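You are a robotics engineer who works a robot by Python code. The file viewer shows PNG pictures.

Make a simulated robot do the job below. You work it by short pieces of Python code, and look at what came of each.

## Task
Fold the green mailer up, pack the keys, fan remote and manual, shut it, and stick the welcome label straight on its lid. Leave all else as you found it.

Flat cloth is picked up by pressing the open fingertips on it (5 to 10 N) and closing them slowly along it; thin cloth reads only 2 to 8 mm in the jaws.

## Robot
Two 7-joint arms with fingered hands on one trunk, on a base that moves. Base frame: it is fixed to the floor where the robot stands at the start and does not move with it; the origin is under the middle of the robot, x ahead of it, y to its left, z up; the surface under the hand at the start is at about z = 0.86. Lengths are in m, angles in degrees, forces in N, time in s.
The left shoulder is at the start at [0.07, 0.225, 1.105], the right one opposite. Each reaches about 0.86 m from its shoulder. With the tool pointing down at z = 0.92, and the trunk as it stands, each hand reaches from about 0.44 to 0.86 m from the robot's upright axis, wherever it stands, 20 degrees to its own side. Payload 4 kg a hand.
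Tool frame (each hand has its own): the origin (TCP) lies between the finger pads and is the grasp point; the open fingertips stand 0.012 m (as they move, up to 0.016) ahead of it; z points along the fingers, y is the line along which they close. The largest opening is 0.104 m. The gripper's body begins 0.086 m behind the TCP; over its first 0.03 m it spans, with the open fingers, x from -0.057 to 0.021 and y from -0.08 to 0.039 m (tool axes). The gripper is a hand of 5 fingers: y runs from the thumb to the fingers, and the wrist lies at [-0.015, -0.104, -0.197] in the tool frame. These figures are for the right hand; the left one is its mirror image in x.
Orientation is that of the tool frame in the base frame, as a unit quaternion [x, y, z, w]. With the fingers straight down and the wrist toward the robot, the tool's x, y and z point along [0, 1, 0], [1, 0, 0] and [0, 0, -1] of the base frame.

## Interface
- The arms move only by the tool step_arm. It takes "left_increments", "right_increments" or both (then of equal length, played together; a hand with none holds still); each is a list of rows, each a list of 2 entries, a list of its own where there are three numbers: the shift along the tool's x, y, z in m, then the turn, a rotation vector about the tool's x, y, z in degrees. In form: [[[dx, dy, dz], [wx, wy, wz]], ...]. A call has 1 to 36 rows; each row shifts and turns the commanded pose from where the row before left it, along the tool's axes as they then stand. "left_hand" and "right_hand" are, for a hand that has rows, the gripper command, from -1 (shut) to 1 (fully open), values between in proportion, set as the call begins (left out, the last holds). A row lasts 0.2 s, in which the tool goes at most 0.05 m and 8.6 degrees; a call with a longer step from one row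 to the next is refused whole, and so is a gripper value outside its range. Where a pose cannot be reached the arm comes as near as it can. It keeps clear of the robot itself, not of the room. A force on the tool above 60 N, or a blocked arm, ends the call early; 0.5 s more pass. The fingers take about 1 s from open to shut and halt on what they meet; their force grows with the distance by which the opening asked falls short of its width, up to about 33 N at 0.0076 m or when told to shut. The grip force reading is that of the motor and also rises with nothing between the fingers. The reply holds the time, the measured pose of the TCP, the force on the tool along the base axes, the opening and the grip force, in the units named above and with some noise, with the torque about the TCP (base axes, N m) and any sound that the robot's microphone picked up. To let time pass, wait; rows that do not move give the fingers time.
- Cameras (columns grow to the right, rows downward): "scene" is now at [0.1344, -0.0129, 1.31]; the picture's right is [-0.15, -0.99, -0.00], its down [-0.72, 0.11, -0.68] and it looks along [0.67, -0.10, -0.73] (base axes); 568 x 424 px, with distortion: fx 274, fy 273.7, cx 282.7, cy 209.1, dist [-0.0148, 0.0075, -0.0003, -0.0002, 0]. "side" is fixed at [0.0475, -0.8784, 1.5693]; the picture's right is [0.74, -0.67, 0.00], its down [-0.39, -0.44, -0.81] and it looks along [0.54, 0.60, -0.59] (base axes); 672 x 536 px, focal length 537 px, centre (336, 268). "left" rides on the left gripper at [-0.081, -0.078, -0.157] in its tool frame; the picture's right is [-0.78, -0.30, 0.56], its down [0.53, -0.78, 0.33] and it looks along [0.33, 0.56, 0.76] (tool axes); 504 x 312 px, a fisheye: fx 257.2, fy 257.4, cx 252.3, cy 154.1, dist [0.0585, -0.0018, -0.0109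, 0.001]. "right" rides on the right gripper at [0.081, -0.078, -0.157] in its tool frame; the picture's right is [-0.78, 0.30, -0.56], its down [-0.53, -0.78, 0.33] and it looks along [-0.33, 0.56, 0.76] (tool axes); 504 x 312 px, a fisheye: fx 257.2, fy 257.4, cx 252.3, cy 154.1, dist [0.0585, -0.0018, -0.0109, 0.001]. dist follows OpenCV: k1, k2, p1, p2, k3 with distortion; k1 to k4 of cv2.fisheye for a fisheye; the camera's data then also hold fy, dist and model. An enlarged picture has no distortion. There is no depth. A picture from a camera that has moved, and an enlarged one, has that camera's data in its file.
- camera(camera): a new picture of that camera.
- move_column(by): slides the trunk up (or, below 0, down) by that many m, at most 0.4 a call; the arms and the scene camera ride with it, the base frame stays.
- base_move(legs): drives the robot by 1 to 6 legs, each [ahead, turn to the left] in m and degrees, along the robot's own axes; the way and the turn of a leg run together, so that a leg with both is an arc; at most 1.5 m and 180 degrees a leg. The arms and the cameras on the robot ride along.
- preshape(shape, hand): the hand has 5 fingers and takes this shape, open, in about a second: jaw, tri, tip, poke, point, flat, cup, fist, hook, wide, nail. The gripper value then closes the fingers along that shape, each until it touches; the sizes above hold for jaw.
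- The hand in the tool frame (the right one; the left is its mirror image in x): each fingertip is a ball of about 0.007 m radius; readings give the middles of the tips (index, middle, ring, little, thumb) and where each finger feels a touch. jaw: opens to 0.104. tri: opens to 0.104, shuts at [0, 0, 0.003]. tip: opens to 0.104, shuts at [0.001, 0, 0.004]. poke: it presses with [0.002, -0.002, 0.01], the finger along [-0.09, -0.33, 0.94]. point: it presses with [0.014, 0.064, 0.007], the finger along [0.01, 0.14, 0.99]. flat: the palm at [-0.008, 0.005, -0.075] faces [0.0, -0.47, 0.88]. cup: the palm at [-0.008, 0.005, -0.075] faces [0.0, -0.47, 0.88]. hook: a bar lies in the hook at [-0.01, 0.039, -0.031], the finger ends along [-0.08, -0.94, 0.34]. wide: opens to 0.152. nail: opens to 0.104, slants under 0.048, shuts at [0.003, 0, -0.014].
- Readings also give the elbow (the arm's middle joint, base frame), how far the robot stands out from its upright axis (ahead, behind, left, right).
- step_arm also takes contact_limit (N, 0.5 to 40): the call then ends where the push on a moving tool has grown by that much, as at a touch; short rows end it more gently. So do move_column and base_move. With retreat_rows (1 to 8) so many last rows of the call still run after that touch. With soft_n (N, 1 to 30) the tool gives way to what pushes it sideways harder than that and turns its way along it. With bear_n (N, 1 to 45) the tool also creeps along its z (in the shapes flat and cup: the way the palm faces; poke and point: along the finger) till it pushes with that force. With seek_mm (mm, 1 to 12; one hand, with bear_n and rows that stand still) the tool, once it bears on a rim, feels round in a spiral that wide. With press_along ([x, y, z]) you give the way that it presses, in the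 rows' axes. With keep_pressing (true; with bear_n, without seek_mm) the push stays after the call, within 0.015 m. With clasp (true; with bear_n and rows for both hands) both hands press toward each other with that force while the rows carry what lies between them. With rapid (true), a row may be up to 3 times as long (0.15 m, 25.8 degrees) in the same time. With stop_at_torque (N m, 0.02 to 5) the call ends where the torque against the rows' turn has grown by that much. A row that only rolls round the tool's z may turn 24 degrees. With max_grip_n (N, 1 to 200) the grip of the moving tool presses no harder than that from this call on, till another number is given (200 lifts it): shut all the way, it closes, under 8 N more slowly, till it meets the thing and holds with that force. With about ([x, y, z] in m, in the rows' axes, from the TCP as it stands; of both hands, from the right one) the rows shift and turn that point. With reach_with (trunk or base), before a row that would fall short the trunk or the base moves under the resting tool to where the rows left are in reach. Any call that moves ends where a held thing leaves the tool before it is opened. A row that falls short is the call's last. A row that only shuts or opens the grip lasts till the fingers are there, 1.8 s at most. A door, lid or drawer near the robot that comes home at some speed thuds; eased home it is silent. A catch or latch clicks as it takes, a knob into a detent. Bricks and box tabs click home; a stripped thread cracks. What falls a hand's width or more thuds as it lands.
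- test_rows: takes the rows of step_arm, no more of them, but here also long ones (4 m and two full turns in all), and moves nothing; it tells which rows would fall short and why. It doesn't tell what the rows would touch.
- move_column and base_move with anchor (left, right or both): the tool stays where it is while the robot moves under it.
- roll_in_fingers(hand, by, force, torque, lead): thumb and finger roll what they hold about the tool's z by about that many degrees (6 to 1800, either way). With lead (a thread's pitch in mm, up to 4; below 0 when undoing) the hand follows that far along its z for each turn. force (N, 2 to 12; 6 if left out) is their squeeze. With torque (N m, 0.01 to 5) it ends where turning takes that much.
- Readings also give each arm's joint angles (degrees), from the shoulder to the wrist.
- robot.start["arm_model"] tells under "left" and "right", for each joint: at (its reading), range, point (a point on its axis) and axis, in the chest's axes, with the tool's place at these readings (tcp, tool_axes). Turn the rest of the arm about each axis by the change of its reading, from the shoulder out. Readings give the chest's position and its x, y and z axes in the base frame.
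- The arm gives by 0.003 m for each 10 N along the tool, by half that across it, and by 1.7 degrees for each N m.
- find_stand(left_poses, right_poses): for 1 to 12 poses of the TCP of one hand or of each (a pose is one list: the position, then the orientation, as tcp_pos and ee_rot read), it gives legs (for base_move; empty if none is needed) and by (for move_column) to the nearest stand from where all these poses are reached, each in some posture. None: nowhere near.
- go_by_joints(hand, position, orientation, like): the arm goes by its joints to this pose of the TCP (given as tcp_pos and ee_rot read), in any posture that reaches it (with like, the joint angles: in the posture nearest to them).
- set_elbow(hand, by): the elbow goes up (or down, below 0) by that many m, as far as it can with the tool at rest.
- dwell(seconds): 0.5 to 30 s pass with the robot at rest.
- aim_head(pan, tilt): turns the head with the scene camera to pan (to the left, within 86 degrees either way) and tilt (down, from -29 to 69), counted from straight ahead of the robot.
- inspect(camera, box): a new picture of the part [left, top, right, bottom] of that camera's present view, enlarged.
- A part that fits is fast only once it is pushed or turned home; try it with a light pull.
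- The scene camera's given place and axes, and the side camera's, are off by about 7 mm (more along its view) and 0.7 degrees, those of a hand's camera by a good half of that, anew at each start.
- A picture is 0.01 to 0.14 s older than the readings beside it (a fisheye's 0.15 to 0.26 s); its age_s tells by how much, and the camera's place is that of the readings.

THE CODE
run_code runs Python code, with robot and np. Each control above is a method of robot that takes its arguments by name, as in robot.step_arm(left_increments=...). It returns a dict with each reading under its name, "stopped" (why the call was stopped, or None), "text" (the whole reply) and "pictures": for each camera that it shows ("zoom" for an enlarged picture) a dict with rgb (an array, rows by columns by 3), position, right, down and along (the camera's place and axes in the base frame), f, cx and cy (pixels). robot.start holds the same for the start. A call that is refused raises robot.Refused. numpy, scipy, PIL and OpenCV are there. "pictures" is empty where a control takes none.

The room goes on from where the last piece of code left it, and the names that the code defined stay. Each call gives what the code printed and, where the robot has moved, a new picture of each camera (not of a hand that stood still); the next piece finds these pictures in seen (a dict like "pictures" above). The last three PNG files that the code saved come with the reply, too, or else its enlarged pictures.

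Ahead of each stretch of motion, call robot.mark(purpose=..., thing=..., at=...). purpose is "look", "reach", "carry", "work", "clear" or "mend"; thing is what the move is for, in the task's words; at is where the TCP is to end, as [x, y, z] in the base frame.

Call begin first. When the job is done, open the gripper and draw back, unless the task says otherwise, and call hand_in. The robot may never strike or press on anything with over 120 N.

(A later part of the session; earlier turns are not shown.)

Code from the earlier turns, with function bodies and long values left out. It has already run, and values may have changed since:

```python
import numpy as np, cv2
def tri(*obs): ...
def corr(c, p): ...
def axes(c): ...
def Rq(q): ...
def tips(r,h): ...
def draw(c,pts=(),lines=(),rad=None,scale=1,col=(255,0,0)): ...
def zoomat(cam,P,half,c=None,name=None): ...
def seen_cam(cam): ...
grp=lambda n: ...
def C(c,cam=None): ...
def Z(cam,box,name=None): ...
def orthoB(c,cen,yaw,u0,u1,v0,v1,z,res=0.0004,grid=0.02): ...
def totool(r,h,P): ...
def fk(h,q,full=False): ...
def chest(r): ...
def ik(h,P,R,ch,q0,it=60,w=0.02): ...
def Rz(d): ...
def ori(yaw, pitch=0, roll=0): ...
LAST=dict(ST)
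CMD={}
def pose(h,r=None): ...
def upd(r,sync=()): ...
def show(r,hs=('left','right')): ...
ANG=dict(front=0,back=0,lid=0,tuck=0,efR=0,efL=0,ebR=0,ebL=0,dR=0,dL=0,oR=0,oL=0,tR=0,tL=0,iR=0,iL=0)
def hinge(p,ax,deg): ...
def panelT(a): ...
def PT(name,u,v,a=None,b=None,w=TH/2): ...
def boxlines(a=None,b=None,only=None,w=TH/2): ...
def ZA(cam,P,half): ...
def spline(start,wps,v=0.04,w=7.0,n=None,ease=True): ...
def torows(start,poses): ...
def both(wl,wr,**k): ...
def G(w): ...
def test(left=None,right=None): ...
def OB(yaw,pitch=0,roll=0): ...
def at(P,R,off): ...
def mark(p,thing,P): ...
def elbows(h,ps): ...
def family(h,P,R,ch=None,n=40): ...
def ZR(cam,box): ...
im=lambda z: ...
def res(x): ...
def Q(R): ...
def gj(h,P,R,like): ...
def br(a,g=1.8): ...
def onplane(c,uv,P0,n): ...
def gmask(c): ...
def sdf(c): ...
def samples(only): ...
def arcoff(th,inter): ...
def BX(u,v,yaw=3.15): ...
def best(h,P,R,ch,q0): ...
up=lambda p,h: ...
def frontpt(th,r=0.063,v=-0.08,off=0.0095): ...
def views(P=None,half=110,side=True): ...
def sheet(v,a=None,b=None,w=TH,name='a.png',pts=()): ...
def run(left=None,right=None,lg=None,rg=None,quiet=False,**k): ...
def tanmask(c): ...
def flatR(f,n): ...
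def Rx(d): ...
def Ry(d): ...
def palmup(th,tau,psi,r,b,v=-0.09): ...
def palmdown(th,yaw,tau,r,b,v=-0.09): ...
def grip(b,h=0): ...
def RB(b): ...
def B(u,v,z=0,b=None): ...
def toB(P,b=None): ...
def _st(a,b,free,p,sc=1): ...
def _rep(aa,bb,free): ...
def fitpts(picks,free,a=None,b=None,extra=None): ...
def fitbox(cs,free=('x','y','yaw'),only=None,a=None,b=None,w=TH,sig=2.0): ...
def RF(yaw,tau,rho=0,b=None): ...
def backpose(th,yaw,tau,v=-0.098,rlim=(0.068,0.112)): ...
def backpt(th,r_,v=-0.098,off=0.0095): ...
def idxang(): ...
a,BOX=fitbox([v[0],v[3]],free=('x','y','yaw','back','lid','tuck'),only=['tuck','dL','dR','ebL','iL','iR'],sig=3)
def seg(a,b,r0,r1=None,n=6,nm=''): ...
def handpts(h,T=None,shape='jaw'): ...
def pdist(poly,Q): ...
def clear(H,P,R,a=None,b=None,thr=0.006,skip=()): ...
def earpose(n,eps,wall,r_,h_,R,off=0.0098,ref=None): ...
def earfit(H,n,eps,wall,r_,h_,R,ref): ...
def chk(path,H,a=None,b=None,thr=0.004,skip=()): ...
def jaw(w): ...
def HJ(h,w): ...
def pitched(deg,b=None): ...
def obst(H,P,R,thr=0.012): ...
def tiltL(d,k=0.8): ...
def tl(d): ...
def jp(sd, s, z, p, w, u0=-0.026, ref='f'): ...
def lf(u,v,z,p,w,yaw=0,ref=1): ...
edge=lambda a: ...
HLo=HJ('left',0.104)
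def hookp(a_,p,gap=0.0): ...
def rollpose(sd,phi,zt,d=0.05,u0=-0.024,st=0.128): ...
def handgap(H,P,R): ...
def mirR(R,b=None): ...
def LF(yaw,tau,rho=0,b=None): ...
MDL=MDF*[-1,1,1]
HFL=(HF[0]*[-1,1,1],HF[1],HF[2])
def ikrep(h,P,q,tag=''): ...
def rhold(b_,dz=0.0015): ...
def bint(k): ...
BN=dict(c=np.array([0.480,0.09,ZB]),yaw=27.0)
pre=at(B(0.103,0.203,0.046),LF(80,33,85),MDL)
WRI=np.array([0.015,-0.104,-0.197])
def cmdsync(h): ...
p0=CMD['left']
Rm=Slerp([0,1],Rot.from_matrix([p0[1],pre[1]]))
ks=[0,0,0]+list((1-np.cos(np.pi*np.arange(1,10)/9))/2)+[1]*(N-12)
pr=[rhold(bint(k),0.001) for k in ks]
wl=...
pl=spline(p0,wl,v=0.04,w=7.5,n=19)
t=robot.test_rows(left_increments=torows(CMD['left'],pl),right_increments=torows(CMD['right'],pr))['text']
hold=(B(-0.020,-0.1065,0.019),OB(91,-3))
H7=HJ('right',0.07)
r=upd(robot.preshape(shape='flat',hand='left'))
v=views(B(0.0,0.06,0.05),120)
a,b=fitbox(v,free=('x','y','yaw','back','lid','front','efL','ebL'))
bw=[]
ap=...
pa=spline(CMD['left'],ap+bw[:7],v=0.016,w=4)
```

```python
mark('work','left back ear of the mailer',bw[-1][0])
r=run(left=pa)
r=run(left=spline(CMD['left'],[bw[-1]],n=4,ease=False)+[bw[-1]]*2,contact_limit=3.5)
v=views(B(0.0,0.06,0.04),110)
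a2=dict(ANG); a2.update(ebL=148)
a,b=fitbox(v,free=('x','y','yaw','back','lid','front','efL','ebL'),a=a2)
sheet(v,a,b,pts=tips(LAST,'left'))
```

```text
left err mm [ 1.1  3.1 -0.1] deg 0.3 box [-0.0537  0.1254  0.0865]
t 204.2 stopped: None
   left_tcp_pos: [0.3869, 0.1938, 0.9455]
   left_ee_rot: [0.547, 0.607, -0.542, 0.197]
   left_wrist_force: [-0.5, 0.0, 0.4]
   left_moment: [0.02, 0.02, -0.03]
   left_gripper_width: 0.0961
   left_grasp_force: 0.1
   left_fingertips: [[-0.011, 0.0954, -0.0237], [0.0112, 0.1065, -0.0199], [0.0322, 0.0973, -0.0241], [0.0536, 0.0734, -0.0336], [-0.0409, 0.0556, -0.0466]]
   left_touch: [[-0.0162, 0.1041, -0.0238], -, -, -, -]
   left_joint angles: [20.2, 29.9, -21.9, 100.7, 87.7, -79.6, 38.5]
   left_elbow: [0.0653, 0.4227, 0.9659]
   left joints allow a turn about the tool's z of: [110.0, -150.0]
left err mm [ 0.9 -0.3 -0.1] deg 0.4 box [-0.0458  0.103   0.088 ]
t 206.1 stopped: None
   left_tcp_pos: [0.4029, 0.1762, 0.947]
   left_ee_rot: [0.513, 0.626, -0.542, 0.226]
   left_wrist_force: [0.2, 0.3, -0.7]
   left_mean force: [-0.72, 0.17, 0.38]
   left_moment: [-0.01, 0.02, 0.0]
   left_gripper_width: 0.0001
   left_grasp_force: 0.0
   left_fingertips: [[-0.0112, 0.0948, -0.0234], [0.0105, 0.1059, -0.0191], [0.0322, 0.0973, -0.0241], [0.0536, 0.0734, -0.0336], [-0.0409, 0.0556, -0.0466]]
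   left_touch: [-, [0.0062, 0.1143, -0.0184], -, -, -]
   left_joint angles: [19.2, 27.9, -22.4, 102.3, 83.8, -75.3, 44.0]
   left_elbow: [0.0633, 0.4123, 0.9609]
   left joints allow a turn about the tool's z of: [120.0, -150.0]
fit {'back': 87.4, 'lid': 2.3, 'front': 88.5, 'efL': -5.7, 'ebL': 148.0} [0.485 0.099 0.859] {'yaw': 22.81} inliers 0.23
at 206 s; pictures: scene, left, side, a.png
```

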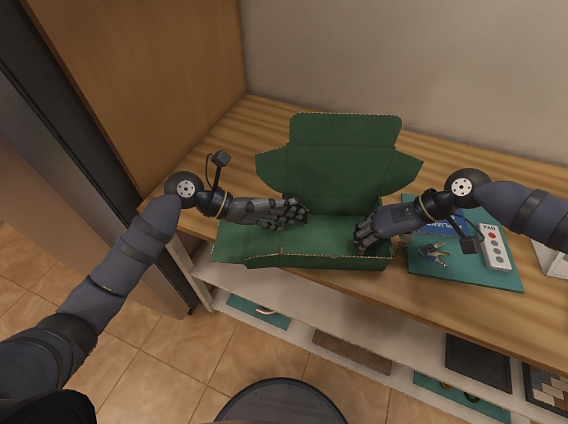

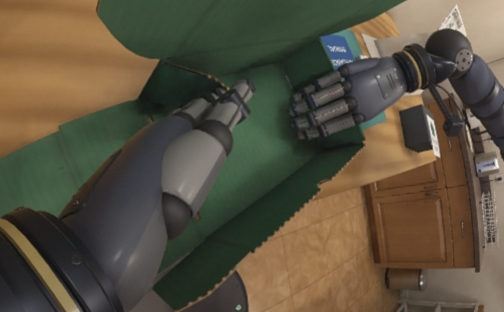

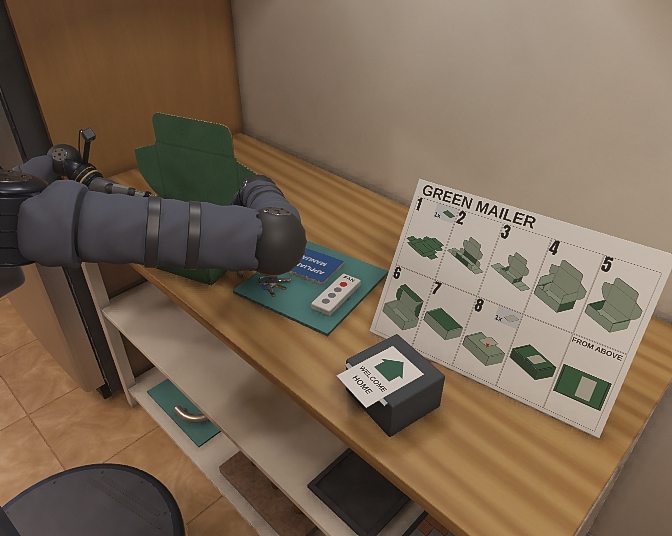

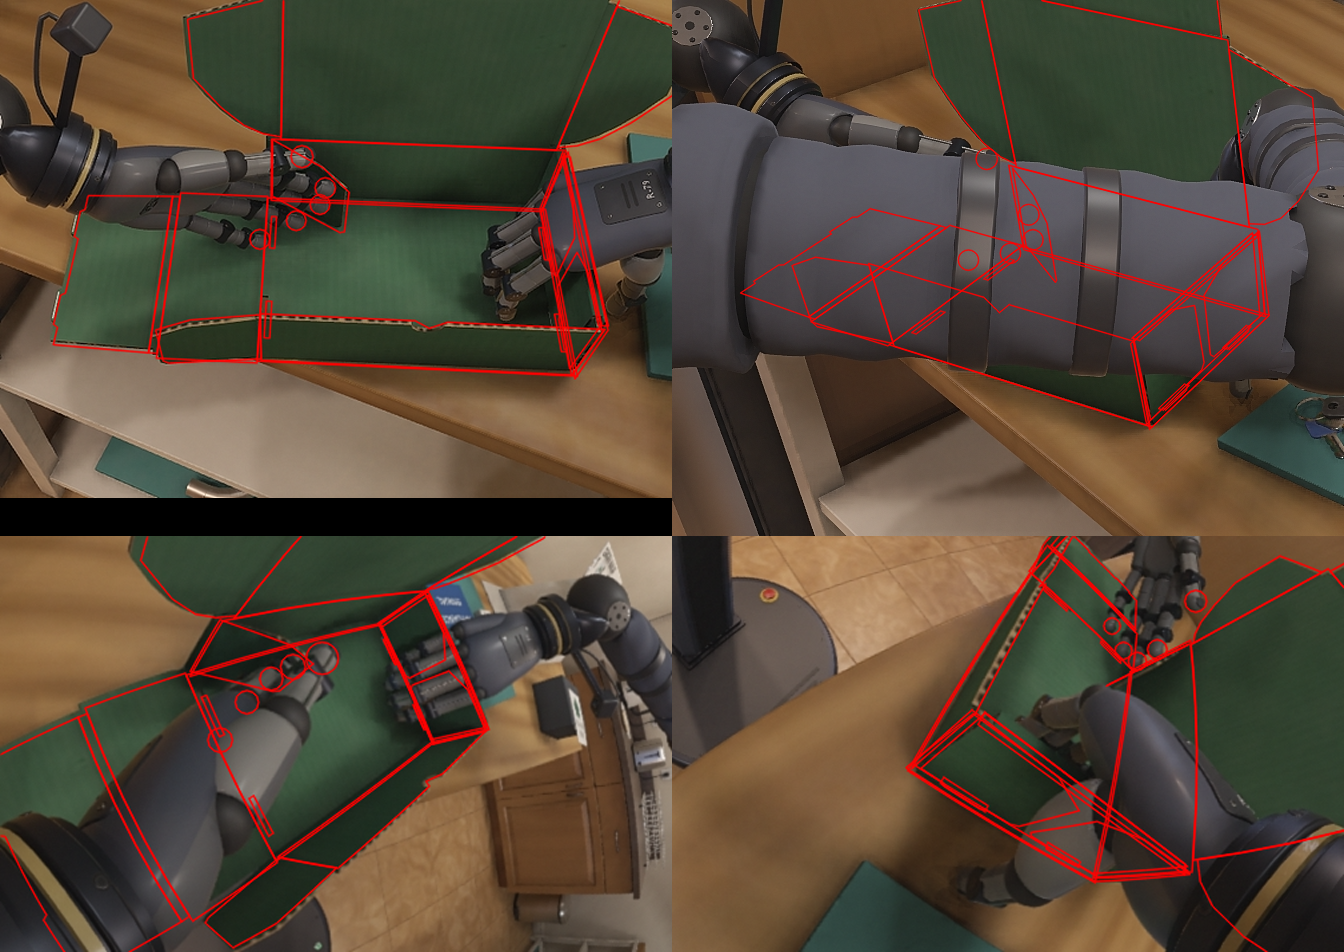

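```python
pe,a_,c=earfit(HFL,'ebL',159,87.5,0.050,0.035,LF(60,33,87),MDL); print(c)
w=[at(B(0.027,0.105,0.042),LF(68,33,85),MDL),at(B(0.012,0.152,0.044),LF(74,33,84),MDL),at(B(-0.035,0.205,0.044),LF(86,33,85),MDL),at(B(-0.100,0.209,0.040),LF(95,33,85),MDL),at(B(-0.114,0.187,0.037),LF(95,33,85),MDL),at(B(-0.110,0.165,0.036),LF(95,33,85),MDL)]
p1=spline(CMD['left'],[pe],n=2,ease=False)+[pe]*2; p2=spline(pe,w,v=0.03,w=6)
a2=dict(ANG); a2.update(ebL=85); chk(p2[5:],HFL,a2,thr=0.007)
t=robot.test_rows(left_increments=torows(CMD['left'],p1+p2))['text']; print(t[:200])
if t.startswith('every'):
    r=run(left=p1,quiet=True); print(LAST['left_wrist_force'])
    mark('reach','left front ear of the mailer',w[-1][0])
    r=run(left=p2)
    v=views(B(0.0,0.08,0.04),110)
    a,b=fitbox(v,free=('x','y','yaw','back','lid','front','efL','ebL'),a=a2)
    sheet(v,a,b,pts=tips(LAST,'left'))
```

```text
{'base': ('lit', 7.7), 'back': ('mid', 17.6), 'ebL': ('idx', -0.1), 'oL': ('lit', 7.7), 'table': ('lit', 10.7)}
every row is in reach
left fingertips at the last pose, as now bent (base frame): [[0.316, 0.204, 0.918], [0.319, 0.207, 0.894], [0.314, 0.227, 0.882], [0.303, 0.258, 0.877], [0.309, 0.225, 0.969]]
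[-0.2, 0.1, 0.6]
left err mm [ 0.  -1.5 -1.2] deg 0.3 box [-0.1731  0.2378  0.0841]
t 211.3 stopped: None
   left_tcp_pos: [0.2333, 0.2511, 0.9431]
   left_ee_rot: [0.675, 0.454, -0.578, 0.061]
   left_wrist_force: [0.5, -0.2, 0.1]
   left_moment: [0.05, -0.02, 0.03]
   left_gripper_width: 0.0001
   left_grasp_force: 0.1
   left_fingertips: [[-0.011, 0.0933, -0.0204], [0.0103, 0.1071, -0.0202], [0.0322, 0.0973, -0.0241], [0.0542, 0.0745, -0.033], [-0.0409, 0.0556, -0.0466]]
   left_joint angles: [13.4, 45.1, -21.8, 106.1, 106.2, -96.4, 17.2]
   left_elbow: [0.0008, 0.4768, 1.0049]
   left joints allow a turn about the tool's z of: [90.0, -170.0]
fit {'back': 87.5, 'lid': 2.3, 'front': 88.5, 'efL': -5.7, 'ebL': 85.0} [0.485 0.099 0.859] {'yaw': 22.81} inliers 0.19
at 211 s; pictures: scene, left, side, a.png
```

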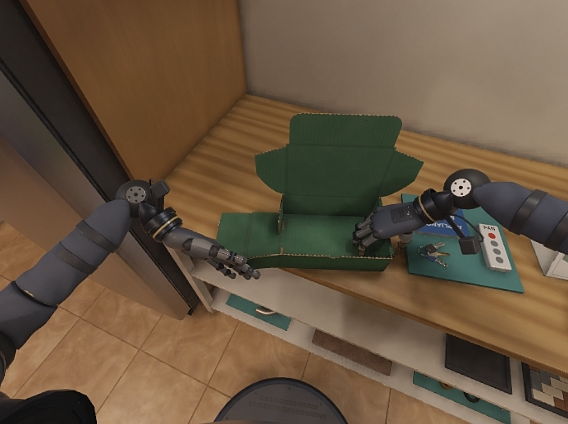

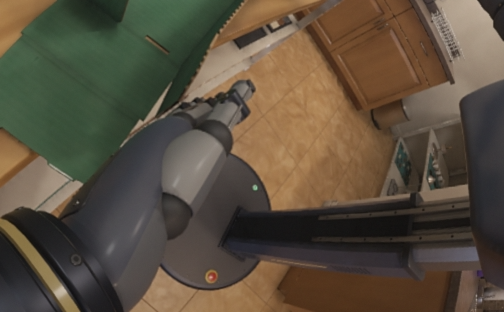

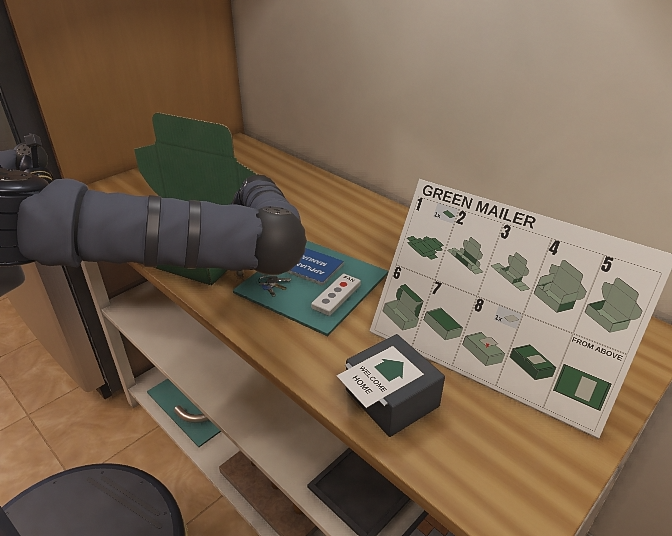

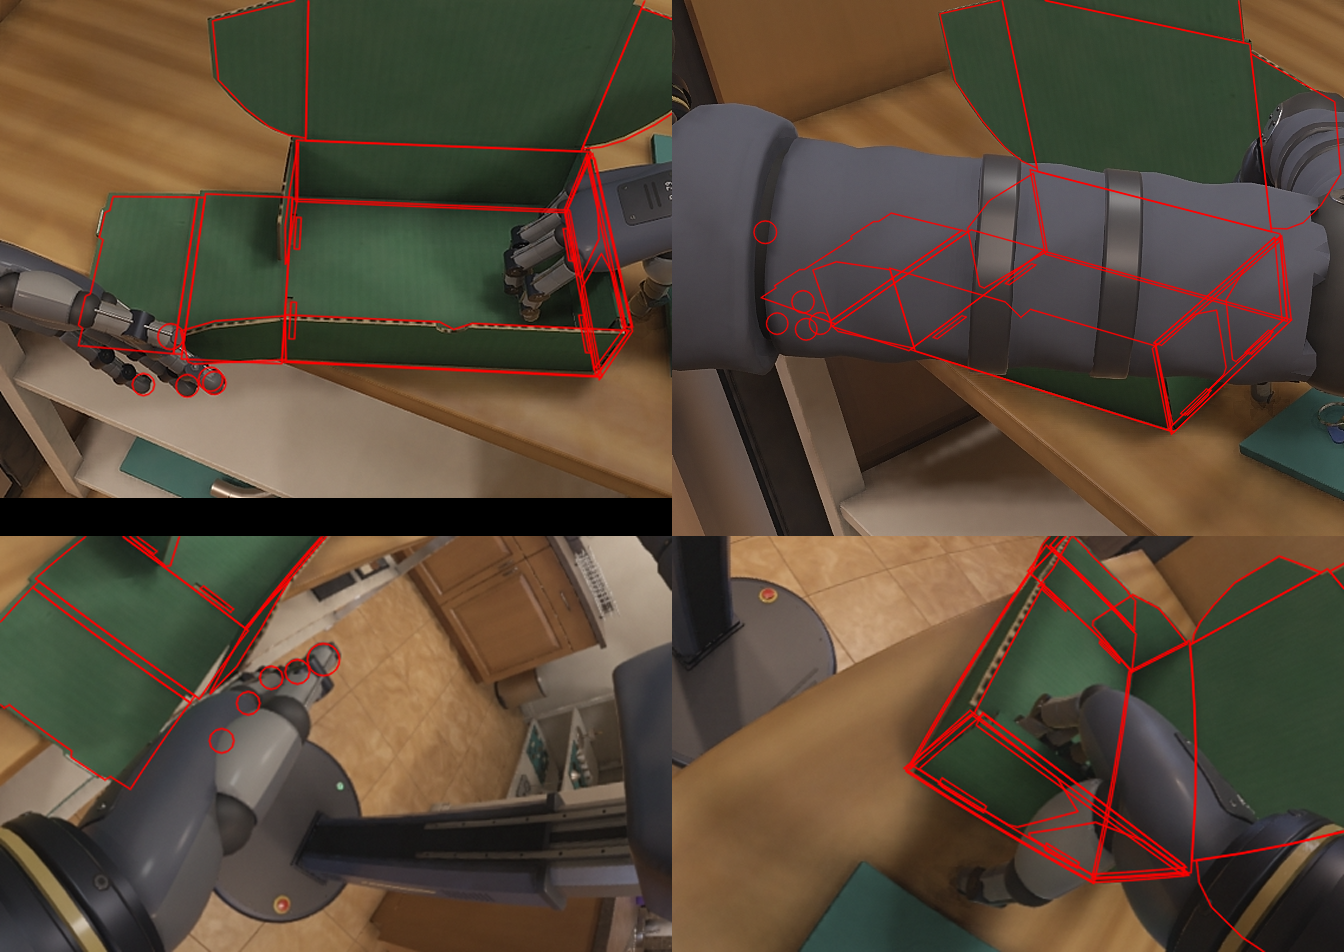

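```python
ANG.update(ebL=85)
fw=[]
for eps,y,rho in [(-4,95,85),(18,95,85),(45,95,85),(70,95,88),(95,97,90),(118,100,92),(138,104,95),(150,107,96),(159,109,97)]:
    p,a_,c=earfit(HFL,'efL',eps,88.5,0.050,0.035,LF(y,33,rho),MDL); fw.append(p); print(eps,np.round(toB(p[0]+p[1]@MDL),3),np.round(p[0]+p[1]@WRI,3),c)
pa=spline(CMD['left'],fw,v=0.015,w=4); print(len(pa)); t=robot.test_rows(left_increments=torows(CMD['left'],pa))['text']; print(t[:200])
```

```text
-4 [-0.099  0.164  0.036] [0.316 0.444 1.041] {'efL': ('mid', 0.2), 'oL': ('ring', 17.6), 'iL': ('lit', 15.0)}
18 [-0.071  0.166  0.037] [0.34  0.456 1.042] {'efL': ('mid', 0.3), 'oL': ('ring', 10.9), 'tL': ('ring', 12.7), 'iL': ('lit', 6.8)}
45 [-0.049  0.158  0.037] [0.363 0.458 1.043] {'efL': ('idx', 0.2), 'oL': ('ring', 11.5), 'tL': ('lit', 10.7), 'iL': ('lit', 7.4), 'table': ('ring', 14.5)}
70 [-0.035  0.144  0.038] [0.382 0.452 1.04 ] {'efL': ('idx', 0.2), 'oL': ('lit', 8.1), 'tL': ('lit', 7.7), 'iL': ('lit', 8.0), 'table': ('lit', 10.7)}
95 [-0.027  0.124  0.038] [0.405 0.438 1.039] {'efL': ('idx', 0.0), 'oL': ('lit', 7.9), 'tL': ('lit', 15.2), 'iL': ('lit', 19.6), 'table': ('lit', 10.9)}
118 [-0.028  0.103  0.038] [0.424 0.419 1.037] {'base': ('ring', 12.5), 'efL': ('idx', -0.0), 'ebL': ('mid', 17.1), 'oL': ('lit', 8.0), 'table': ('lit', 11.0)}
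138 [-0.036  0.086  0.038] [0.439 0.401 1.035] {'base': ('ring', 12.0), 'efL': ('idx', -0.2), 'ebL': ('midP', 17.6), 'oL': ('lit', 7.9), 'table': ('lit', 10.9)}
150 [-0.044  0.077  0.037] [0.447 0.389 1.034] {'base': ('lit', 11.6), 'efL': ('idx', 0.2), 'ebL': ('midP', 19.9), 'oL': ('lit', 7.8), 'table': ('lit', 10.8)}
159 [-0.05   0.072  0.037] [0.451 0.381 1.033] {'base': ('lit', 9.0), 'front': ('mid', 17.6), 'efL': ('mid', 0.3), 'oL': ('lit', 7.7), 'table': ('lit', 10.7)}
14
every row is in reach
left fingertips at the last pose, as now bent (base frame): [[0.408, 0.144, 0.921], [0.411, 0.145, 0.895], [0.406, 0.165, 0.883], [0.398, 0.197, 0.879], [0.416, 0.166, 0.97]]
at 211 s; pictures: scene, side
```

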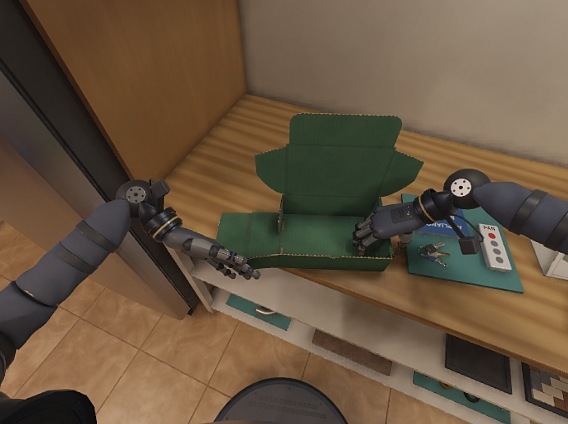

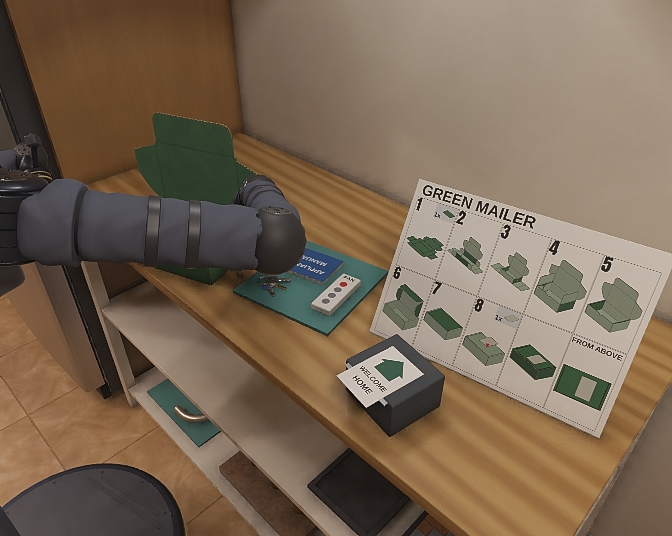

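```python
mark('work','left front ear of the mailer',fw[-1][0])
r=run(left=pa+[pa[-1]]*3)
v=views(B(0.0,0.08,0.04),110)
a2=dict(ANG); a2.update(efL=157)
a,b=fitbox(v,free=('x','y','yaw','back','lid','front','efL','ebL'),a=a2)
sheet(v,a,b,pts=tips(LAST,'left'))
ready=at(B(-0.060,0.300,-0.017),LF(72,11,0),MDL); under=at(B(-0.054,0.250,-0.017),LF(72,11,0),MDL)
wl=[at(B(-0.030,0.105,0.043),LF(102,33,92),MDL),at(B(-0.030,0.170,0.058),LF(92,30,72),MDL),at(B(-0.048,0.255,0.055),LF(80,20,25),MDL),at(B(-0.061,0.298,0.022),LF(73,12,3),MDL),at(B(-0.062,0.302,-0.008),LF(72,11,0),MDL),at(B(-0.058,0.285,-0.018),LF(72,11,0),MDL),under]
pl=spline(CMD['left'],wl,v=0.028,w=7); print(len(pl)); a3=dict(ANG); a3.update(efL=85)
for i,P in enumerate(pl): print(i,np.round(toB(P[0]+P[1]@MDL),3),np.round(P[0]+P[1]@WRI,3),clear(HFL,*P,a3,thr=0.012))
t=robot.test_rows(left_increments=torows(CMD['left'],pl))['text']; print(t[:300])
```

```text
left err mm [ 1.7 -0.7  0. ] deg 0.6 box [-0.092   0.1501  0.0984]
t 215.9 stopped: None
   left_tcp_pos: [0.342, 0.2017, 0.9574]
   left_ee_rot: [0.648, 0.406, -0.644, -0.003]
   left_wrist_force: [2.0, 0.6, 0.0]
   left_mean force: [0.56, 0.33, 0.04]
   left_moment: [0.02, -0.03, 0.06]
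   left_gripper_width: 0.0001
   left_grasp_force: 0.0
   left_fingertips: [[-0.0114, 0.0962, -0.0247], [0.0108, 0.1056, -0.0199], [0.0322, 0.0973, -0.0241], [0.0549, 0.0728, -0.0335], [-0.0409, 0.0556, -0.0466]]
   left_touch: [-, [0.0103, 0.107, -0.0138], -, -, -]
   left_joint angles: [39.5, 28.1, -41.8, 79.7, 108.2, -102.9, 21.5]
   left_elbow: [0.1459, 0.4336, 1.0151]
   left joints allow a turn about the tool's z of: [70.0, -120.0]
fit {'back': 87.5, 'lid': 2.3, 'front': 88.5, 'efL': 157.0, 'ebL': 85.0} [0.485 0.099 0.859] {'yaw': 22.81} inliers 0.18
20
0 [-0.044  0.081  0.039] [0.445 0.392 1.036] {'efL': ('midP', -9.4), 'oL': ('lit', 9.4)}
1 [-0.031  0.103  0.043] [0.431 0.417 1.042] {'efL': ('mid', -7.2)}
2 [-0.025  0.126  0.049] [0.413 0.44  1.051] {'efL': ('idx', -4.9)}
3 [-0.028  0.151  0.054] [0.386 0.46  1.058] {}
4 [-0.03   0.171  0.058] [0.362 0.476 1.063] {}
5 [-0.031  0.186  0.061] [0.345 0.486 1.068] {}
6 [-0.032  0.199  0.063] [0.328 0.495 1.072] {}
7 [-0.034  0.211  0.064] [0.311 0.503 1.072] {}
8 [-0.036  0.222  0.063] [0.293 0.509 1.071] {}
9 [-0.039  0.233  0.062] [0.276 0.516 1.067] {}
10 [-0.043  0.244  0.059] [0.257 0.522 1.061] {}
11 [-0.048  0.254  0.055] [0.239 0.529 1.053] {}
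12 [-0.051  0.268  0.05 ] [0.216 0.536 1.042] {}
13 [-0.055  0.282  0.042] [0.193 0.543 1.027] {}
14 [-0.058  0.293  0.031] [0.171 0.547 1.007] {}
15 [-0.061  0.299  0.015] [0.156 0.549 0.984] {}
16 [-0.062  0.302 -0.008] [0.149 0.548 0.957] {}
17 [-0.057  0.28  -0.018] [0.162 0.53  0.948] {'iL': ('mid', 10.5)}
18 [-0.055  0.259 -0.018] [0.173 0.512 0.948] {'iL': ('mid', 3.5)}
19 [-0.054  0.25  -0.017] [0.177 0.503 0.949] {'iL': ('mid', -0.3)}
every row is in reach
left fingertips at the last pose, as now bent (base frame): [[0.315, 0.301, 0.842], [0.339, 0.308, 0.84], [0.348, 0.33, 0.842], [0.348, 0.363, 0.844], [0.263, 0.316, 0.852]]
at 216 s; pictures: scene, left, side, a.png
```

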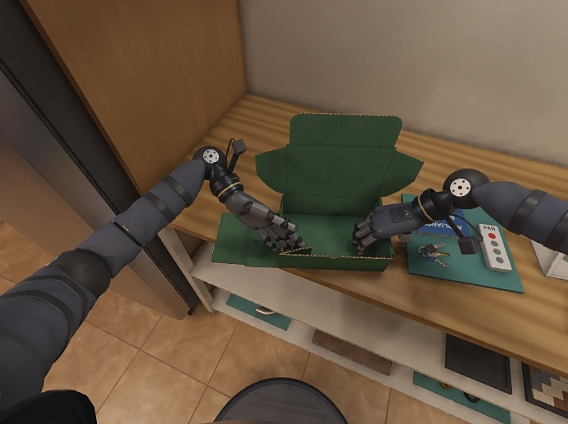

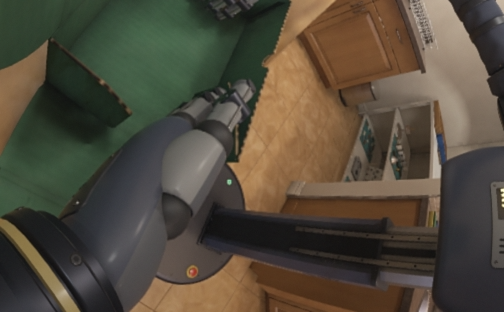

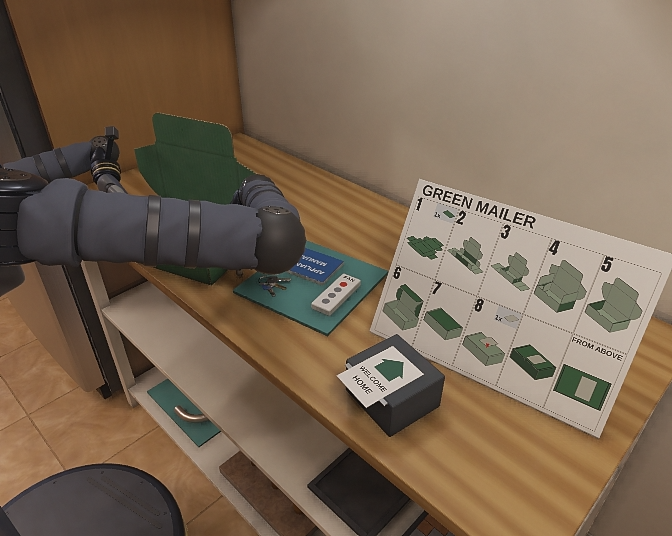

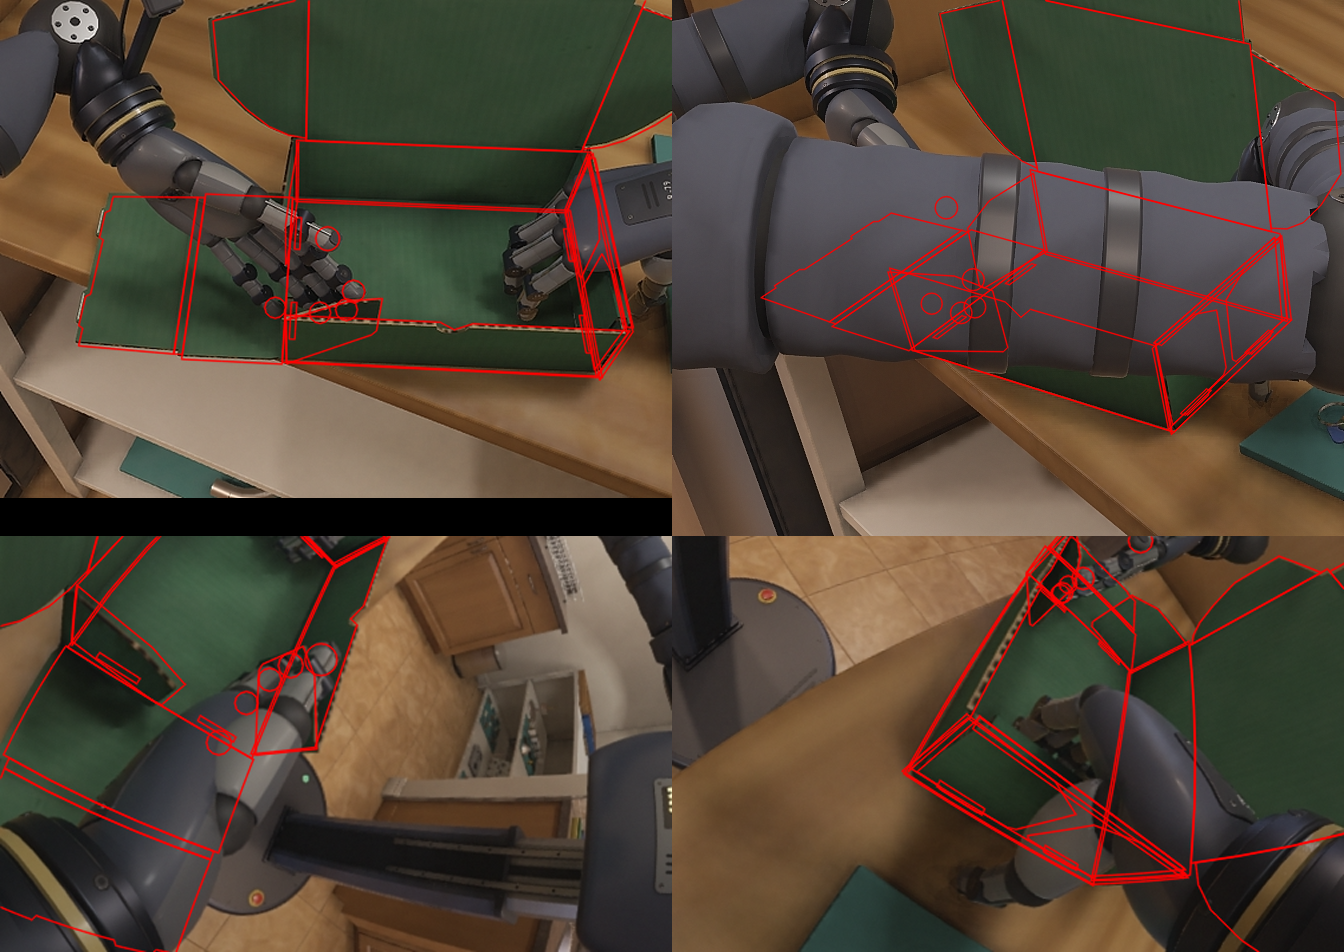

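```python
under=at(B(-0.054,0.251,-0.020),LF(72,11,0),MDL)
wl=wl[:3]+[at(B(-0.061,0.301,0.022),LF(73,12,3),MDL),at(B(-0.062,0.305,-0.008),LF(72,11,0),MDL),at(B(-0.058,0.287,-0.021),LF(72,11,0),MDL),under]
pl=spline(CMD['left'],wl,v=0.028,w=7)
mark('reach','underside of the left side panel',under[0])
r=run(left=pl)
ANG.update(efL=85)
v=views(B(0.0,0.08,0.04),110)
a,b=fitbox(v[:1]+v[2:3],free=('x','y','yaw','efL','ebL'),only=('oL','tL','iL','efL','ebL','front','dL'))
sheet(v,a,b,pts=tips(LAST,'left'))
```

```text
left err mm [ 0.6 -0.6 -0.9] deg 0.3 box [-0.0928  0.3382 -0.0717]
t 220.5 stopped: None
   left_tcp_pos: [0.2684, 0.3748, 0.7873]
   left_ee_rot: [0.926, 0.347, 0.051, 0.139]
   left_wrist_force: [-0.5, -0.5, 0.0]
   left_moment: [0.0, -0.03, 0.02]
   left_gripper_width: 0.0001
   left_grasp_force: 0.0
   left_fingertips: [[-0.0114, 0.0962, -0.0247], [0.0112, 0.1024, -0.0137], [0.0322, 0.0973, -0.0241], [0.0549, 0.0728, -0.0335], [-0.0409, 0.0556, -0.0466]]
   left_joint angles: [-17.3, 48.2, -2.8, 102.1, 99.0, -56.0, -77.8]
   left_elbow: [-0.1189, 0.4545, 1.0132]
   left joints allow a turn about the tool's z of: [150.0, -120.0]
fit {'efL': 86.2, 'ebL': 84.9} [0.4856 0.1021 0.859 ] {'yaw': 22.41} inliers 0.58
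at 221 s; pictures: scene, left, side, a.png
```

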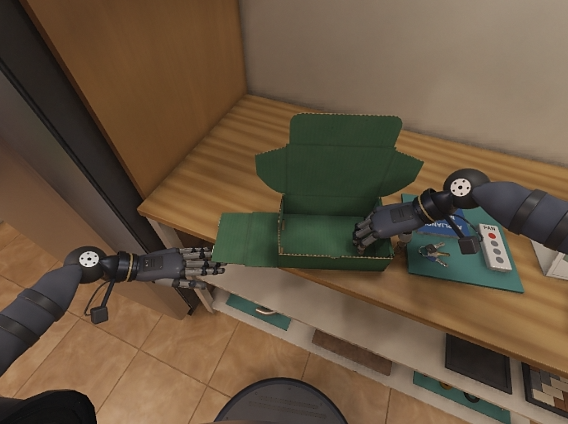

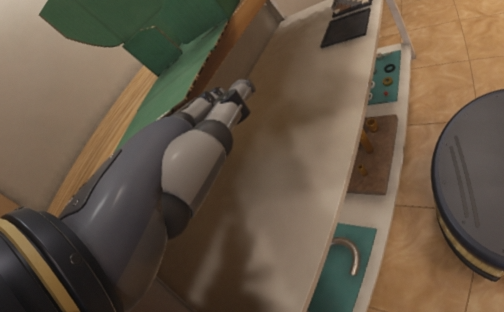

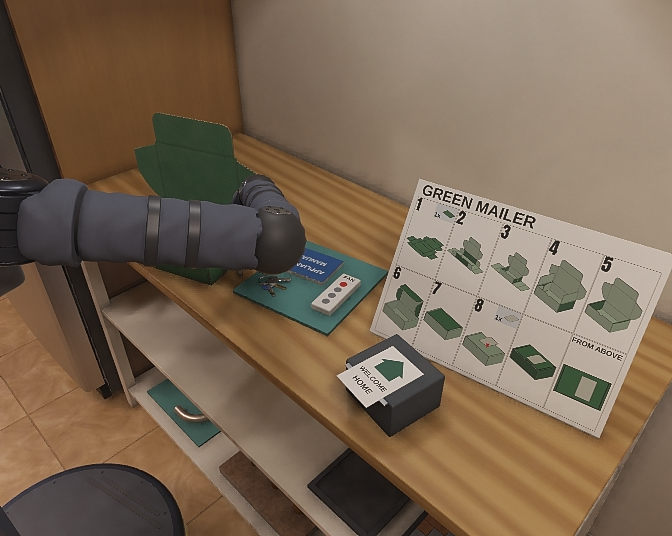

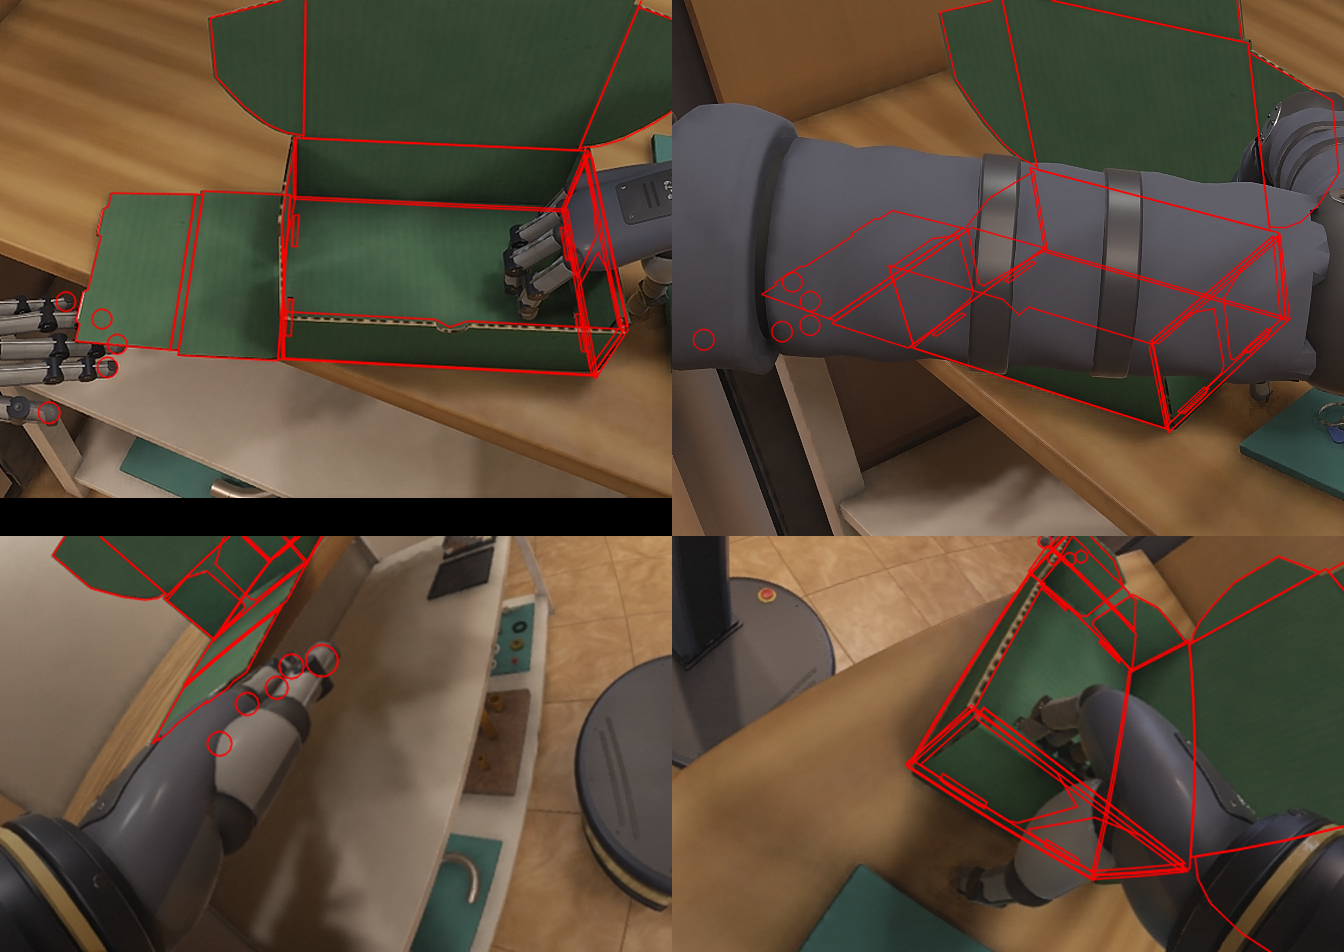

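```python
BOX.update(c=b['c'],yaw=b['yaw']); ANG.update(a)
fl=[at(B(-0.053,0.248,0.010),LF(73,11,0),MDL),at(B(-0.047,0.238,0.040),LF(76,10,0),MDL),at(B(-0.035,0.218,0.067),LF(81,8,0),MDL),at(B(-0.018,0.188,0.097),LF(86,5,0),MDL),at(B(-0.006,0.150,0.119),LF(88,2,0),MDL),at(B(-0.002,0.123,0.127),LF(89,0,0),MDL)]
pl=spline(CMD['left'],fl,v=0.02,w=4); print(len(pl))
for P in pl:
    c=clear(HFL,*P,thr=0.008,skip=('oL','tL','iL'))
    if c: print(c)
t=robot.test_rows(left_increments=torows(CMD['left'],pl))['text']; print(t[:100])
if t.startswith('every'):
    mark('work','left side panel of the mailer',fl[-1][0])
    r=run(left=pl)
    v=views(B(0.0,0.08,0.05),110)
    a2=dict(ANG); a2.update(oL=86,tL=8,iL=8,efL=90,ebL=90)
    a,b=fitbox(v[:1]+v[2:3],free=('x','y','yaw','oL','tL'),only=('oL','tL','iL','front','dL'),a=a2)
    sheet(v,a,b,pts=tips(LAST,'left'))
```

```text
14
every row is in reach
left fingertips at the last pose, as now bent (base frame): [[0.413, 0.216, 0.
left err mm [-0.9 -0.7  0.9] deg 0.3 box [-0.0145  0.2067  0.0598]
t 223.8 stopped: None
   left_tcp_pos: [0.3933, 0.2876, 0.9188]
   left_ee_rot: [0.949, 0.198, 0.05, 0.24]
   left_wrist_force: [0.2, 1.4, -0.7]
   left_moment: [-0.02, 0.01, 0.02]
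   left_gripper_width: 0.096
   left_grasp_force: 0.0
   left_fingertips: [[-0.0124, 0.0964, -0.025], [0.0119, 0.1083, -0.0218], [0.0322, 0.0973, -0.0241], [0.0549, 0.0728, -0.0335], [-0.0409, 0.0556, -0.0466]]
   left_touch: [-, [0.0078, 0.116, -0.0212], -, -, -]
   left_joint angles: [17.7, 39.6, -18.1, 98.1, 102.5, -72.8, -67.8]
   left_elbow: [0.0317, 0.4619, 0.9917]
   left joints allow a turn about the tool's z of: [130.0, -140.0]
fit {'oL': 85.9, 'tL': 7.9} [0.4853 0.102  0.859 ] {'yaw': 22.43} inliers 0.56
at 224 s; pictures: scene, left, side, a.png
```

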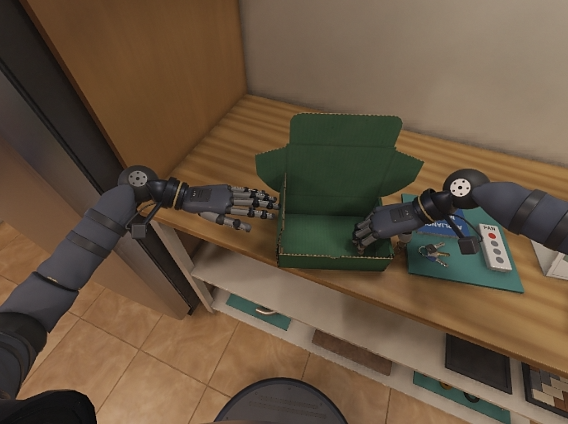

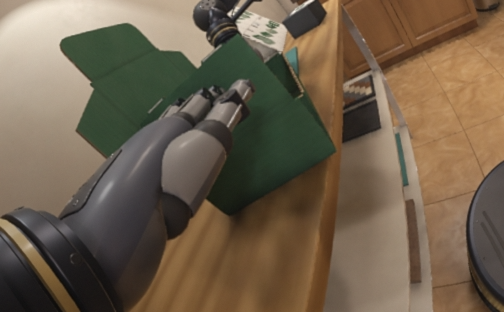

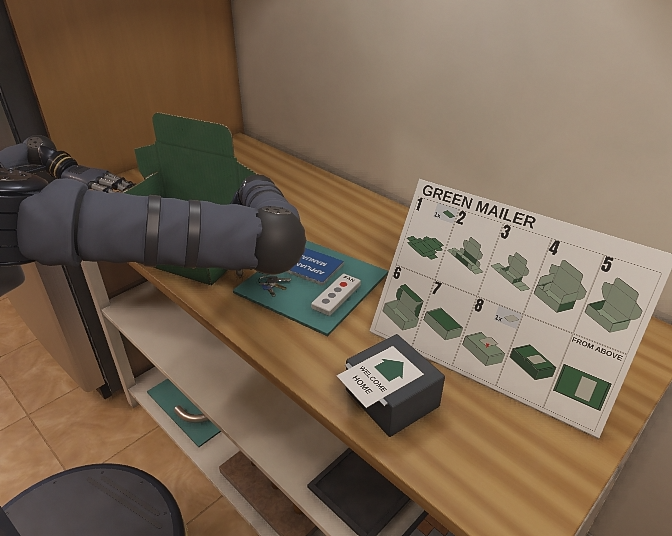

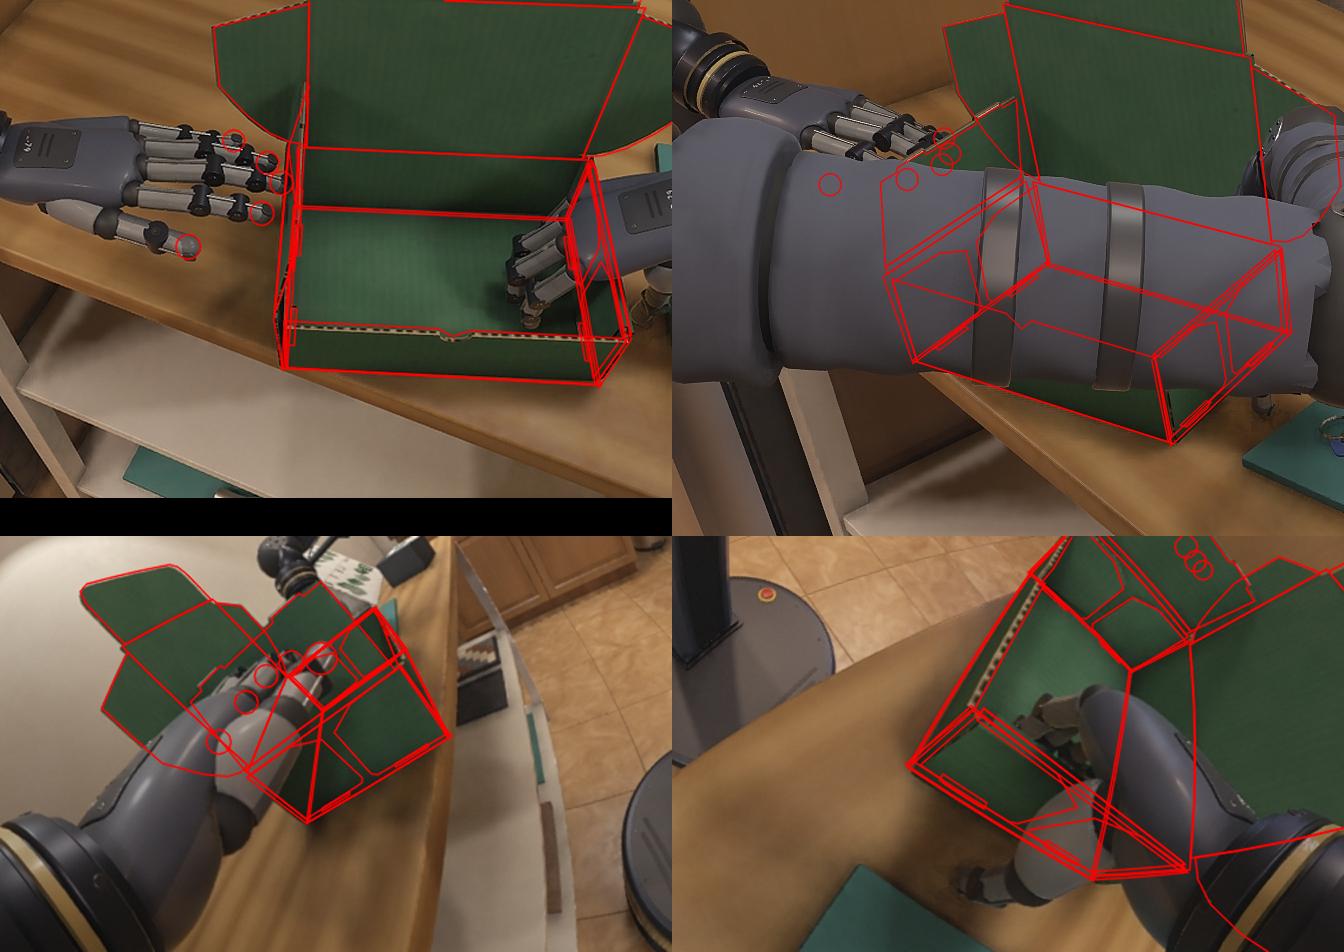

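```python
r=upd(robot.preshape(shape='jaw',hand='left')); U0=-0.013; w_=0.073
wp=[jp(1,0.137,0.112,34,w_,U0),jp(1,0.105,0.122,40,w_,U0),jp(1,0.080,0.114,43,w_,U0),jp(1,0.0655,0.1035,44,w_,U0)]
pl=spline(CMD['left'],wp,v=0.014,w=4)
t=robot.test_rows(left_increments=torows(CMD['left'],pl))['text']; print(t[:100])
if t.startswith('every'):
    mark('work','left inner wall of the mailer',rollpose(1,180,0.027,u0=U0)[0][0])
    r=run(left=pl,lg=G(w_),max_grip_n=14)
    v=views(B(0.0,0.07,0.05),100)
    a2=dict(ANG); a2.update(oL=91,tL=37,iL=37,efL=90,ebL=90)
    a,b=fitbox(v[:1]+v[2:3],free=('x','y','yaw','oL','tL'),only=('oL','tL','iL','front','dL'),a=a2)
    sheet(v,a,b,pts=tips(LAST,'left')); print(np.round(toB(tips(LAST,'left')),4))
```

```text
every row is in reach
left fingertips at the last pose, as now bent (base frame): [[0.447, 0.146, 0.
left err mm [ 0.8 -0.   1.4] deg 0.3 box [-0.0123  0.0992  0.0776]
t 227.7 stopped: None
   left_tcp_pos: [0.4364, 0.1891, 0.9366]
   left_ee_rot: [0.909, 0.18, 0.075, 0.369]
   left_wrist_force: [-0.1, 0.7, 1.1]
   left_moment: [-0.08, -0.03, 0.0]
   left_gripper_width: 0.075
   left_grasp_force: 4.1
   left_fingertips: [[-0.0058, 0.0435, 0.0046], [0.0102, 0.0462, 0.0033], [0.0273, 0.0448, 0.0012], [0.0416, 0.0444, -0.013], [-0.0006, -0.0443, 0.0037]]
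   left_touch: [-, [0.01, 0.0475, 0.0126], -, -, -]
   left_joint angles: [18.3, 26.1, -21.2, 94.6, 105.6, -66.4, -72.7]
   left_elbow: [0.0618, 0.4036, 0.9558]
   left joints allow a turn about the tool's z of: [130.0, -150.0]
fit {'oL': 90.8, 'tL': 37.5} [0.4856 0.1025 0.859 ] {'yaw': 22.23} inliers 0.49
[[-0.0181  0.0648  0.1046]
 [-0.0021  0.0638  0.1075]
 [ 0.015   0.0663  0.1081]
 [ 0.0292  0.0765  0.118 ]
 [-0.0128  0.1284  0.044 ]]
at 228 s; pictures: scene, left, side, a.png
```

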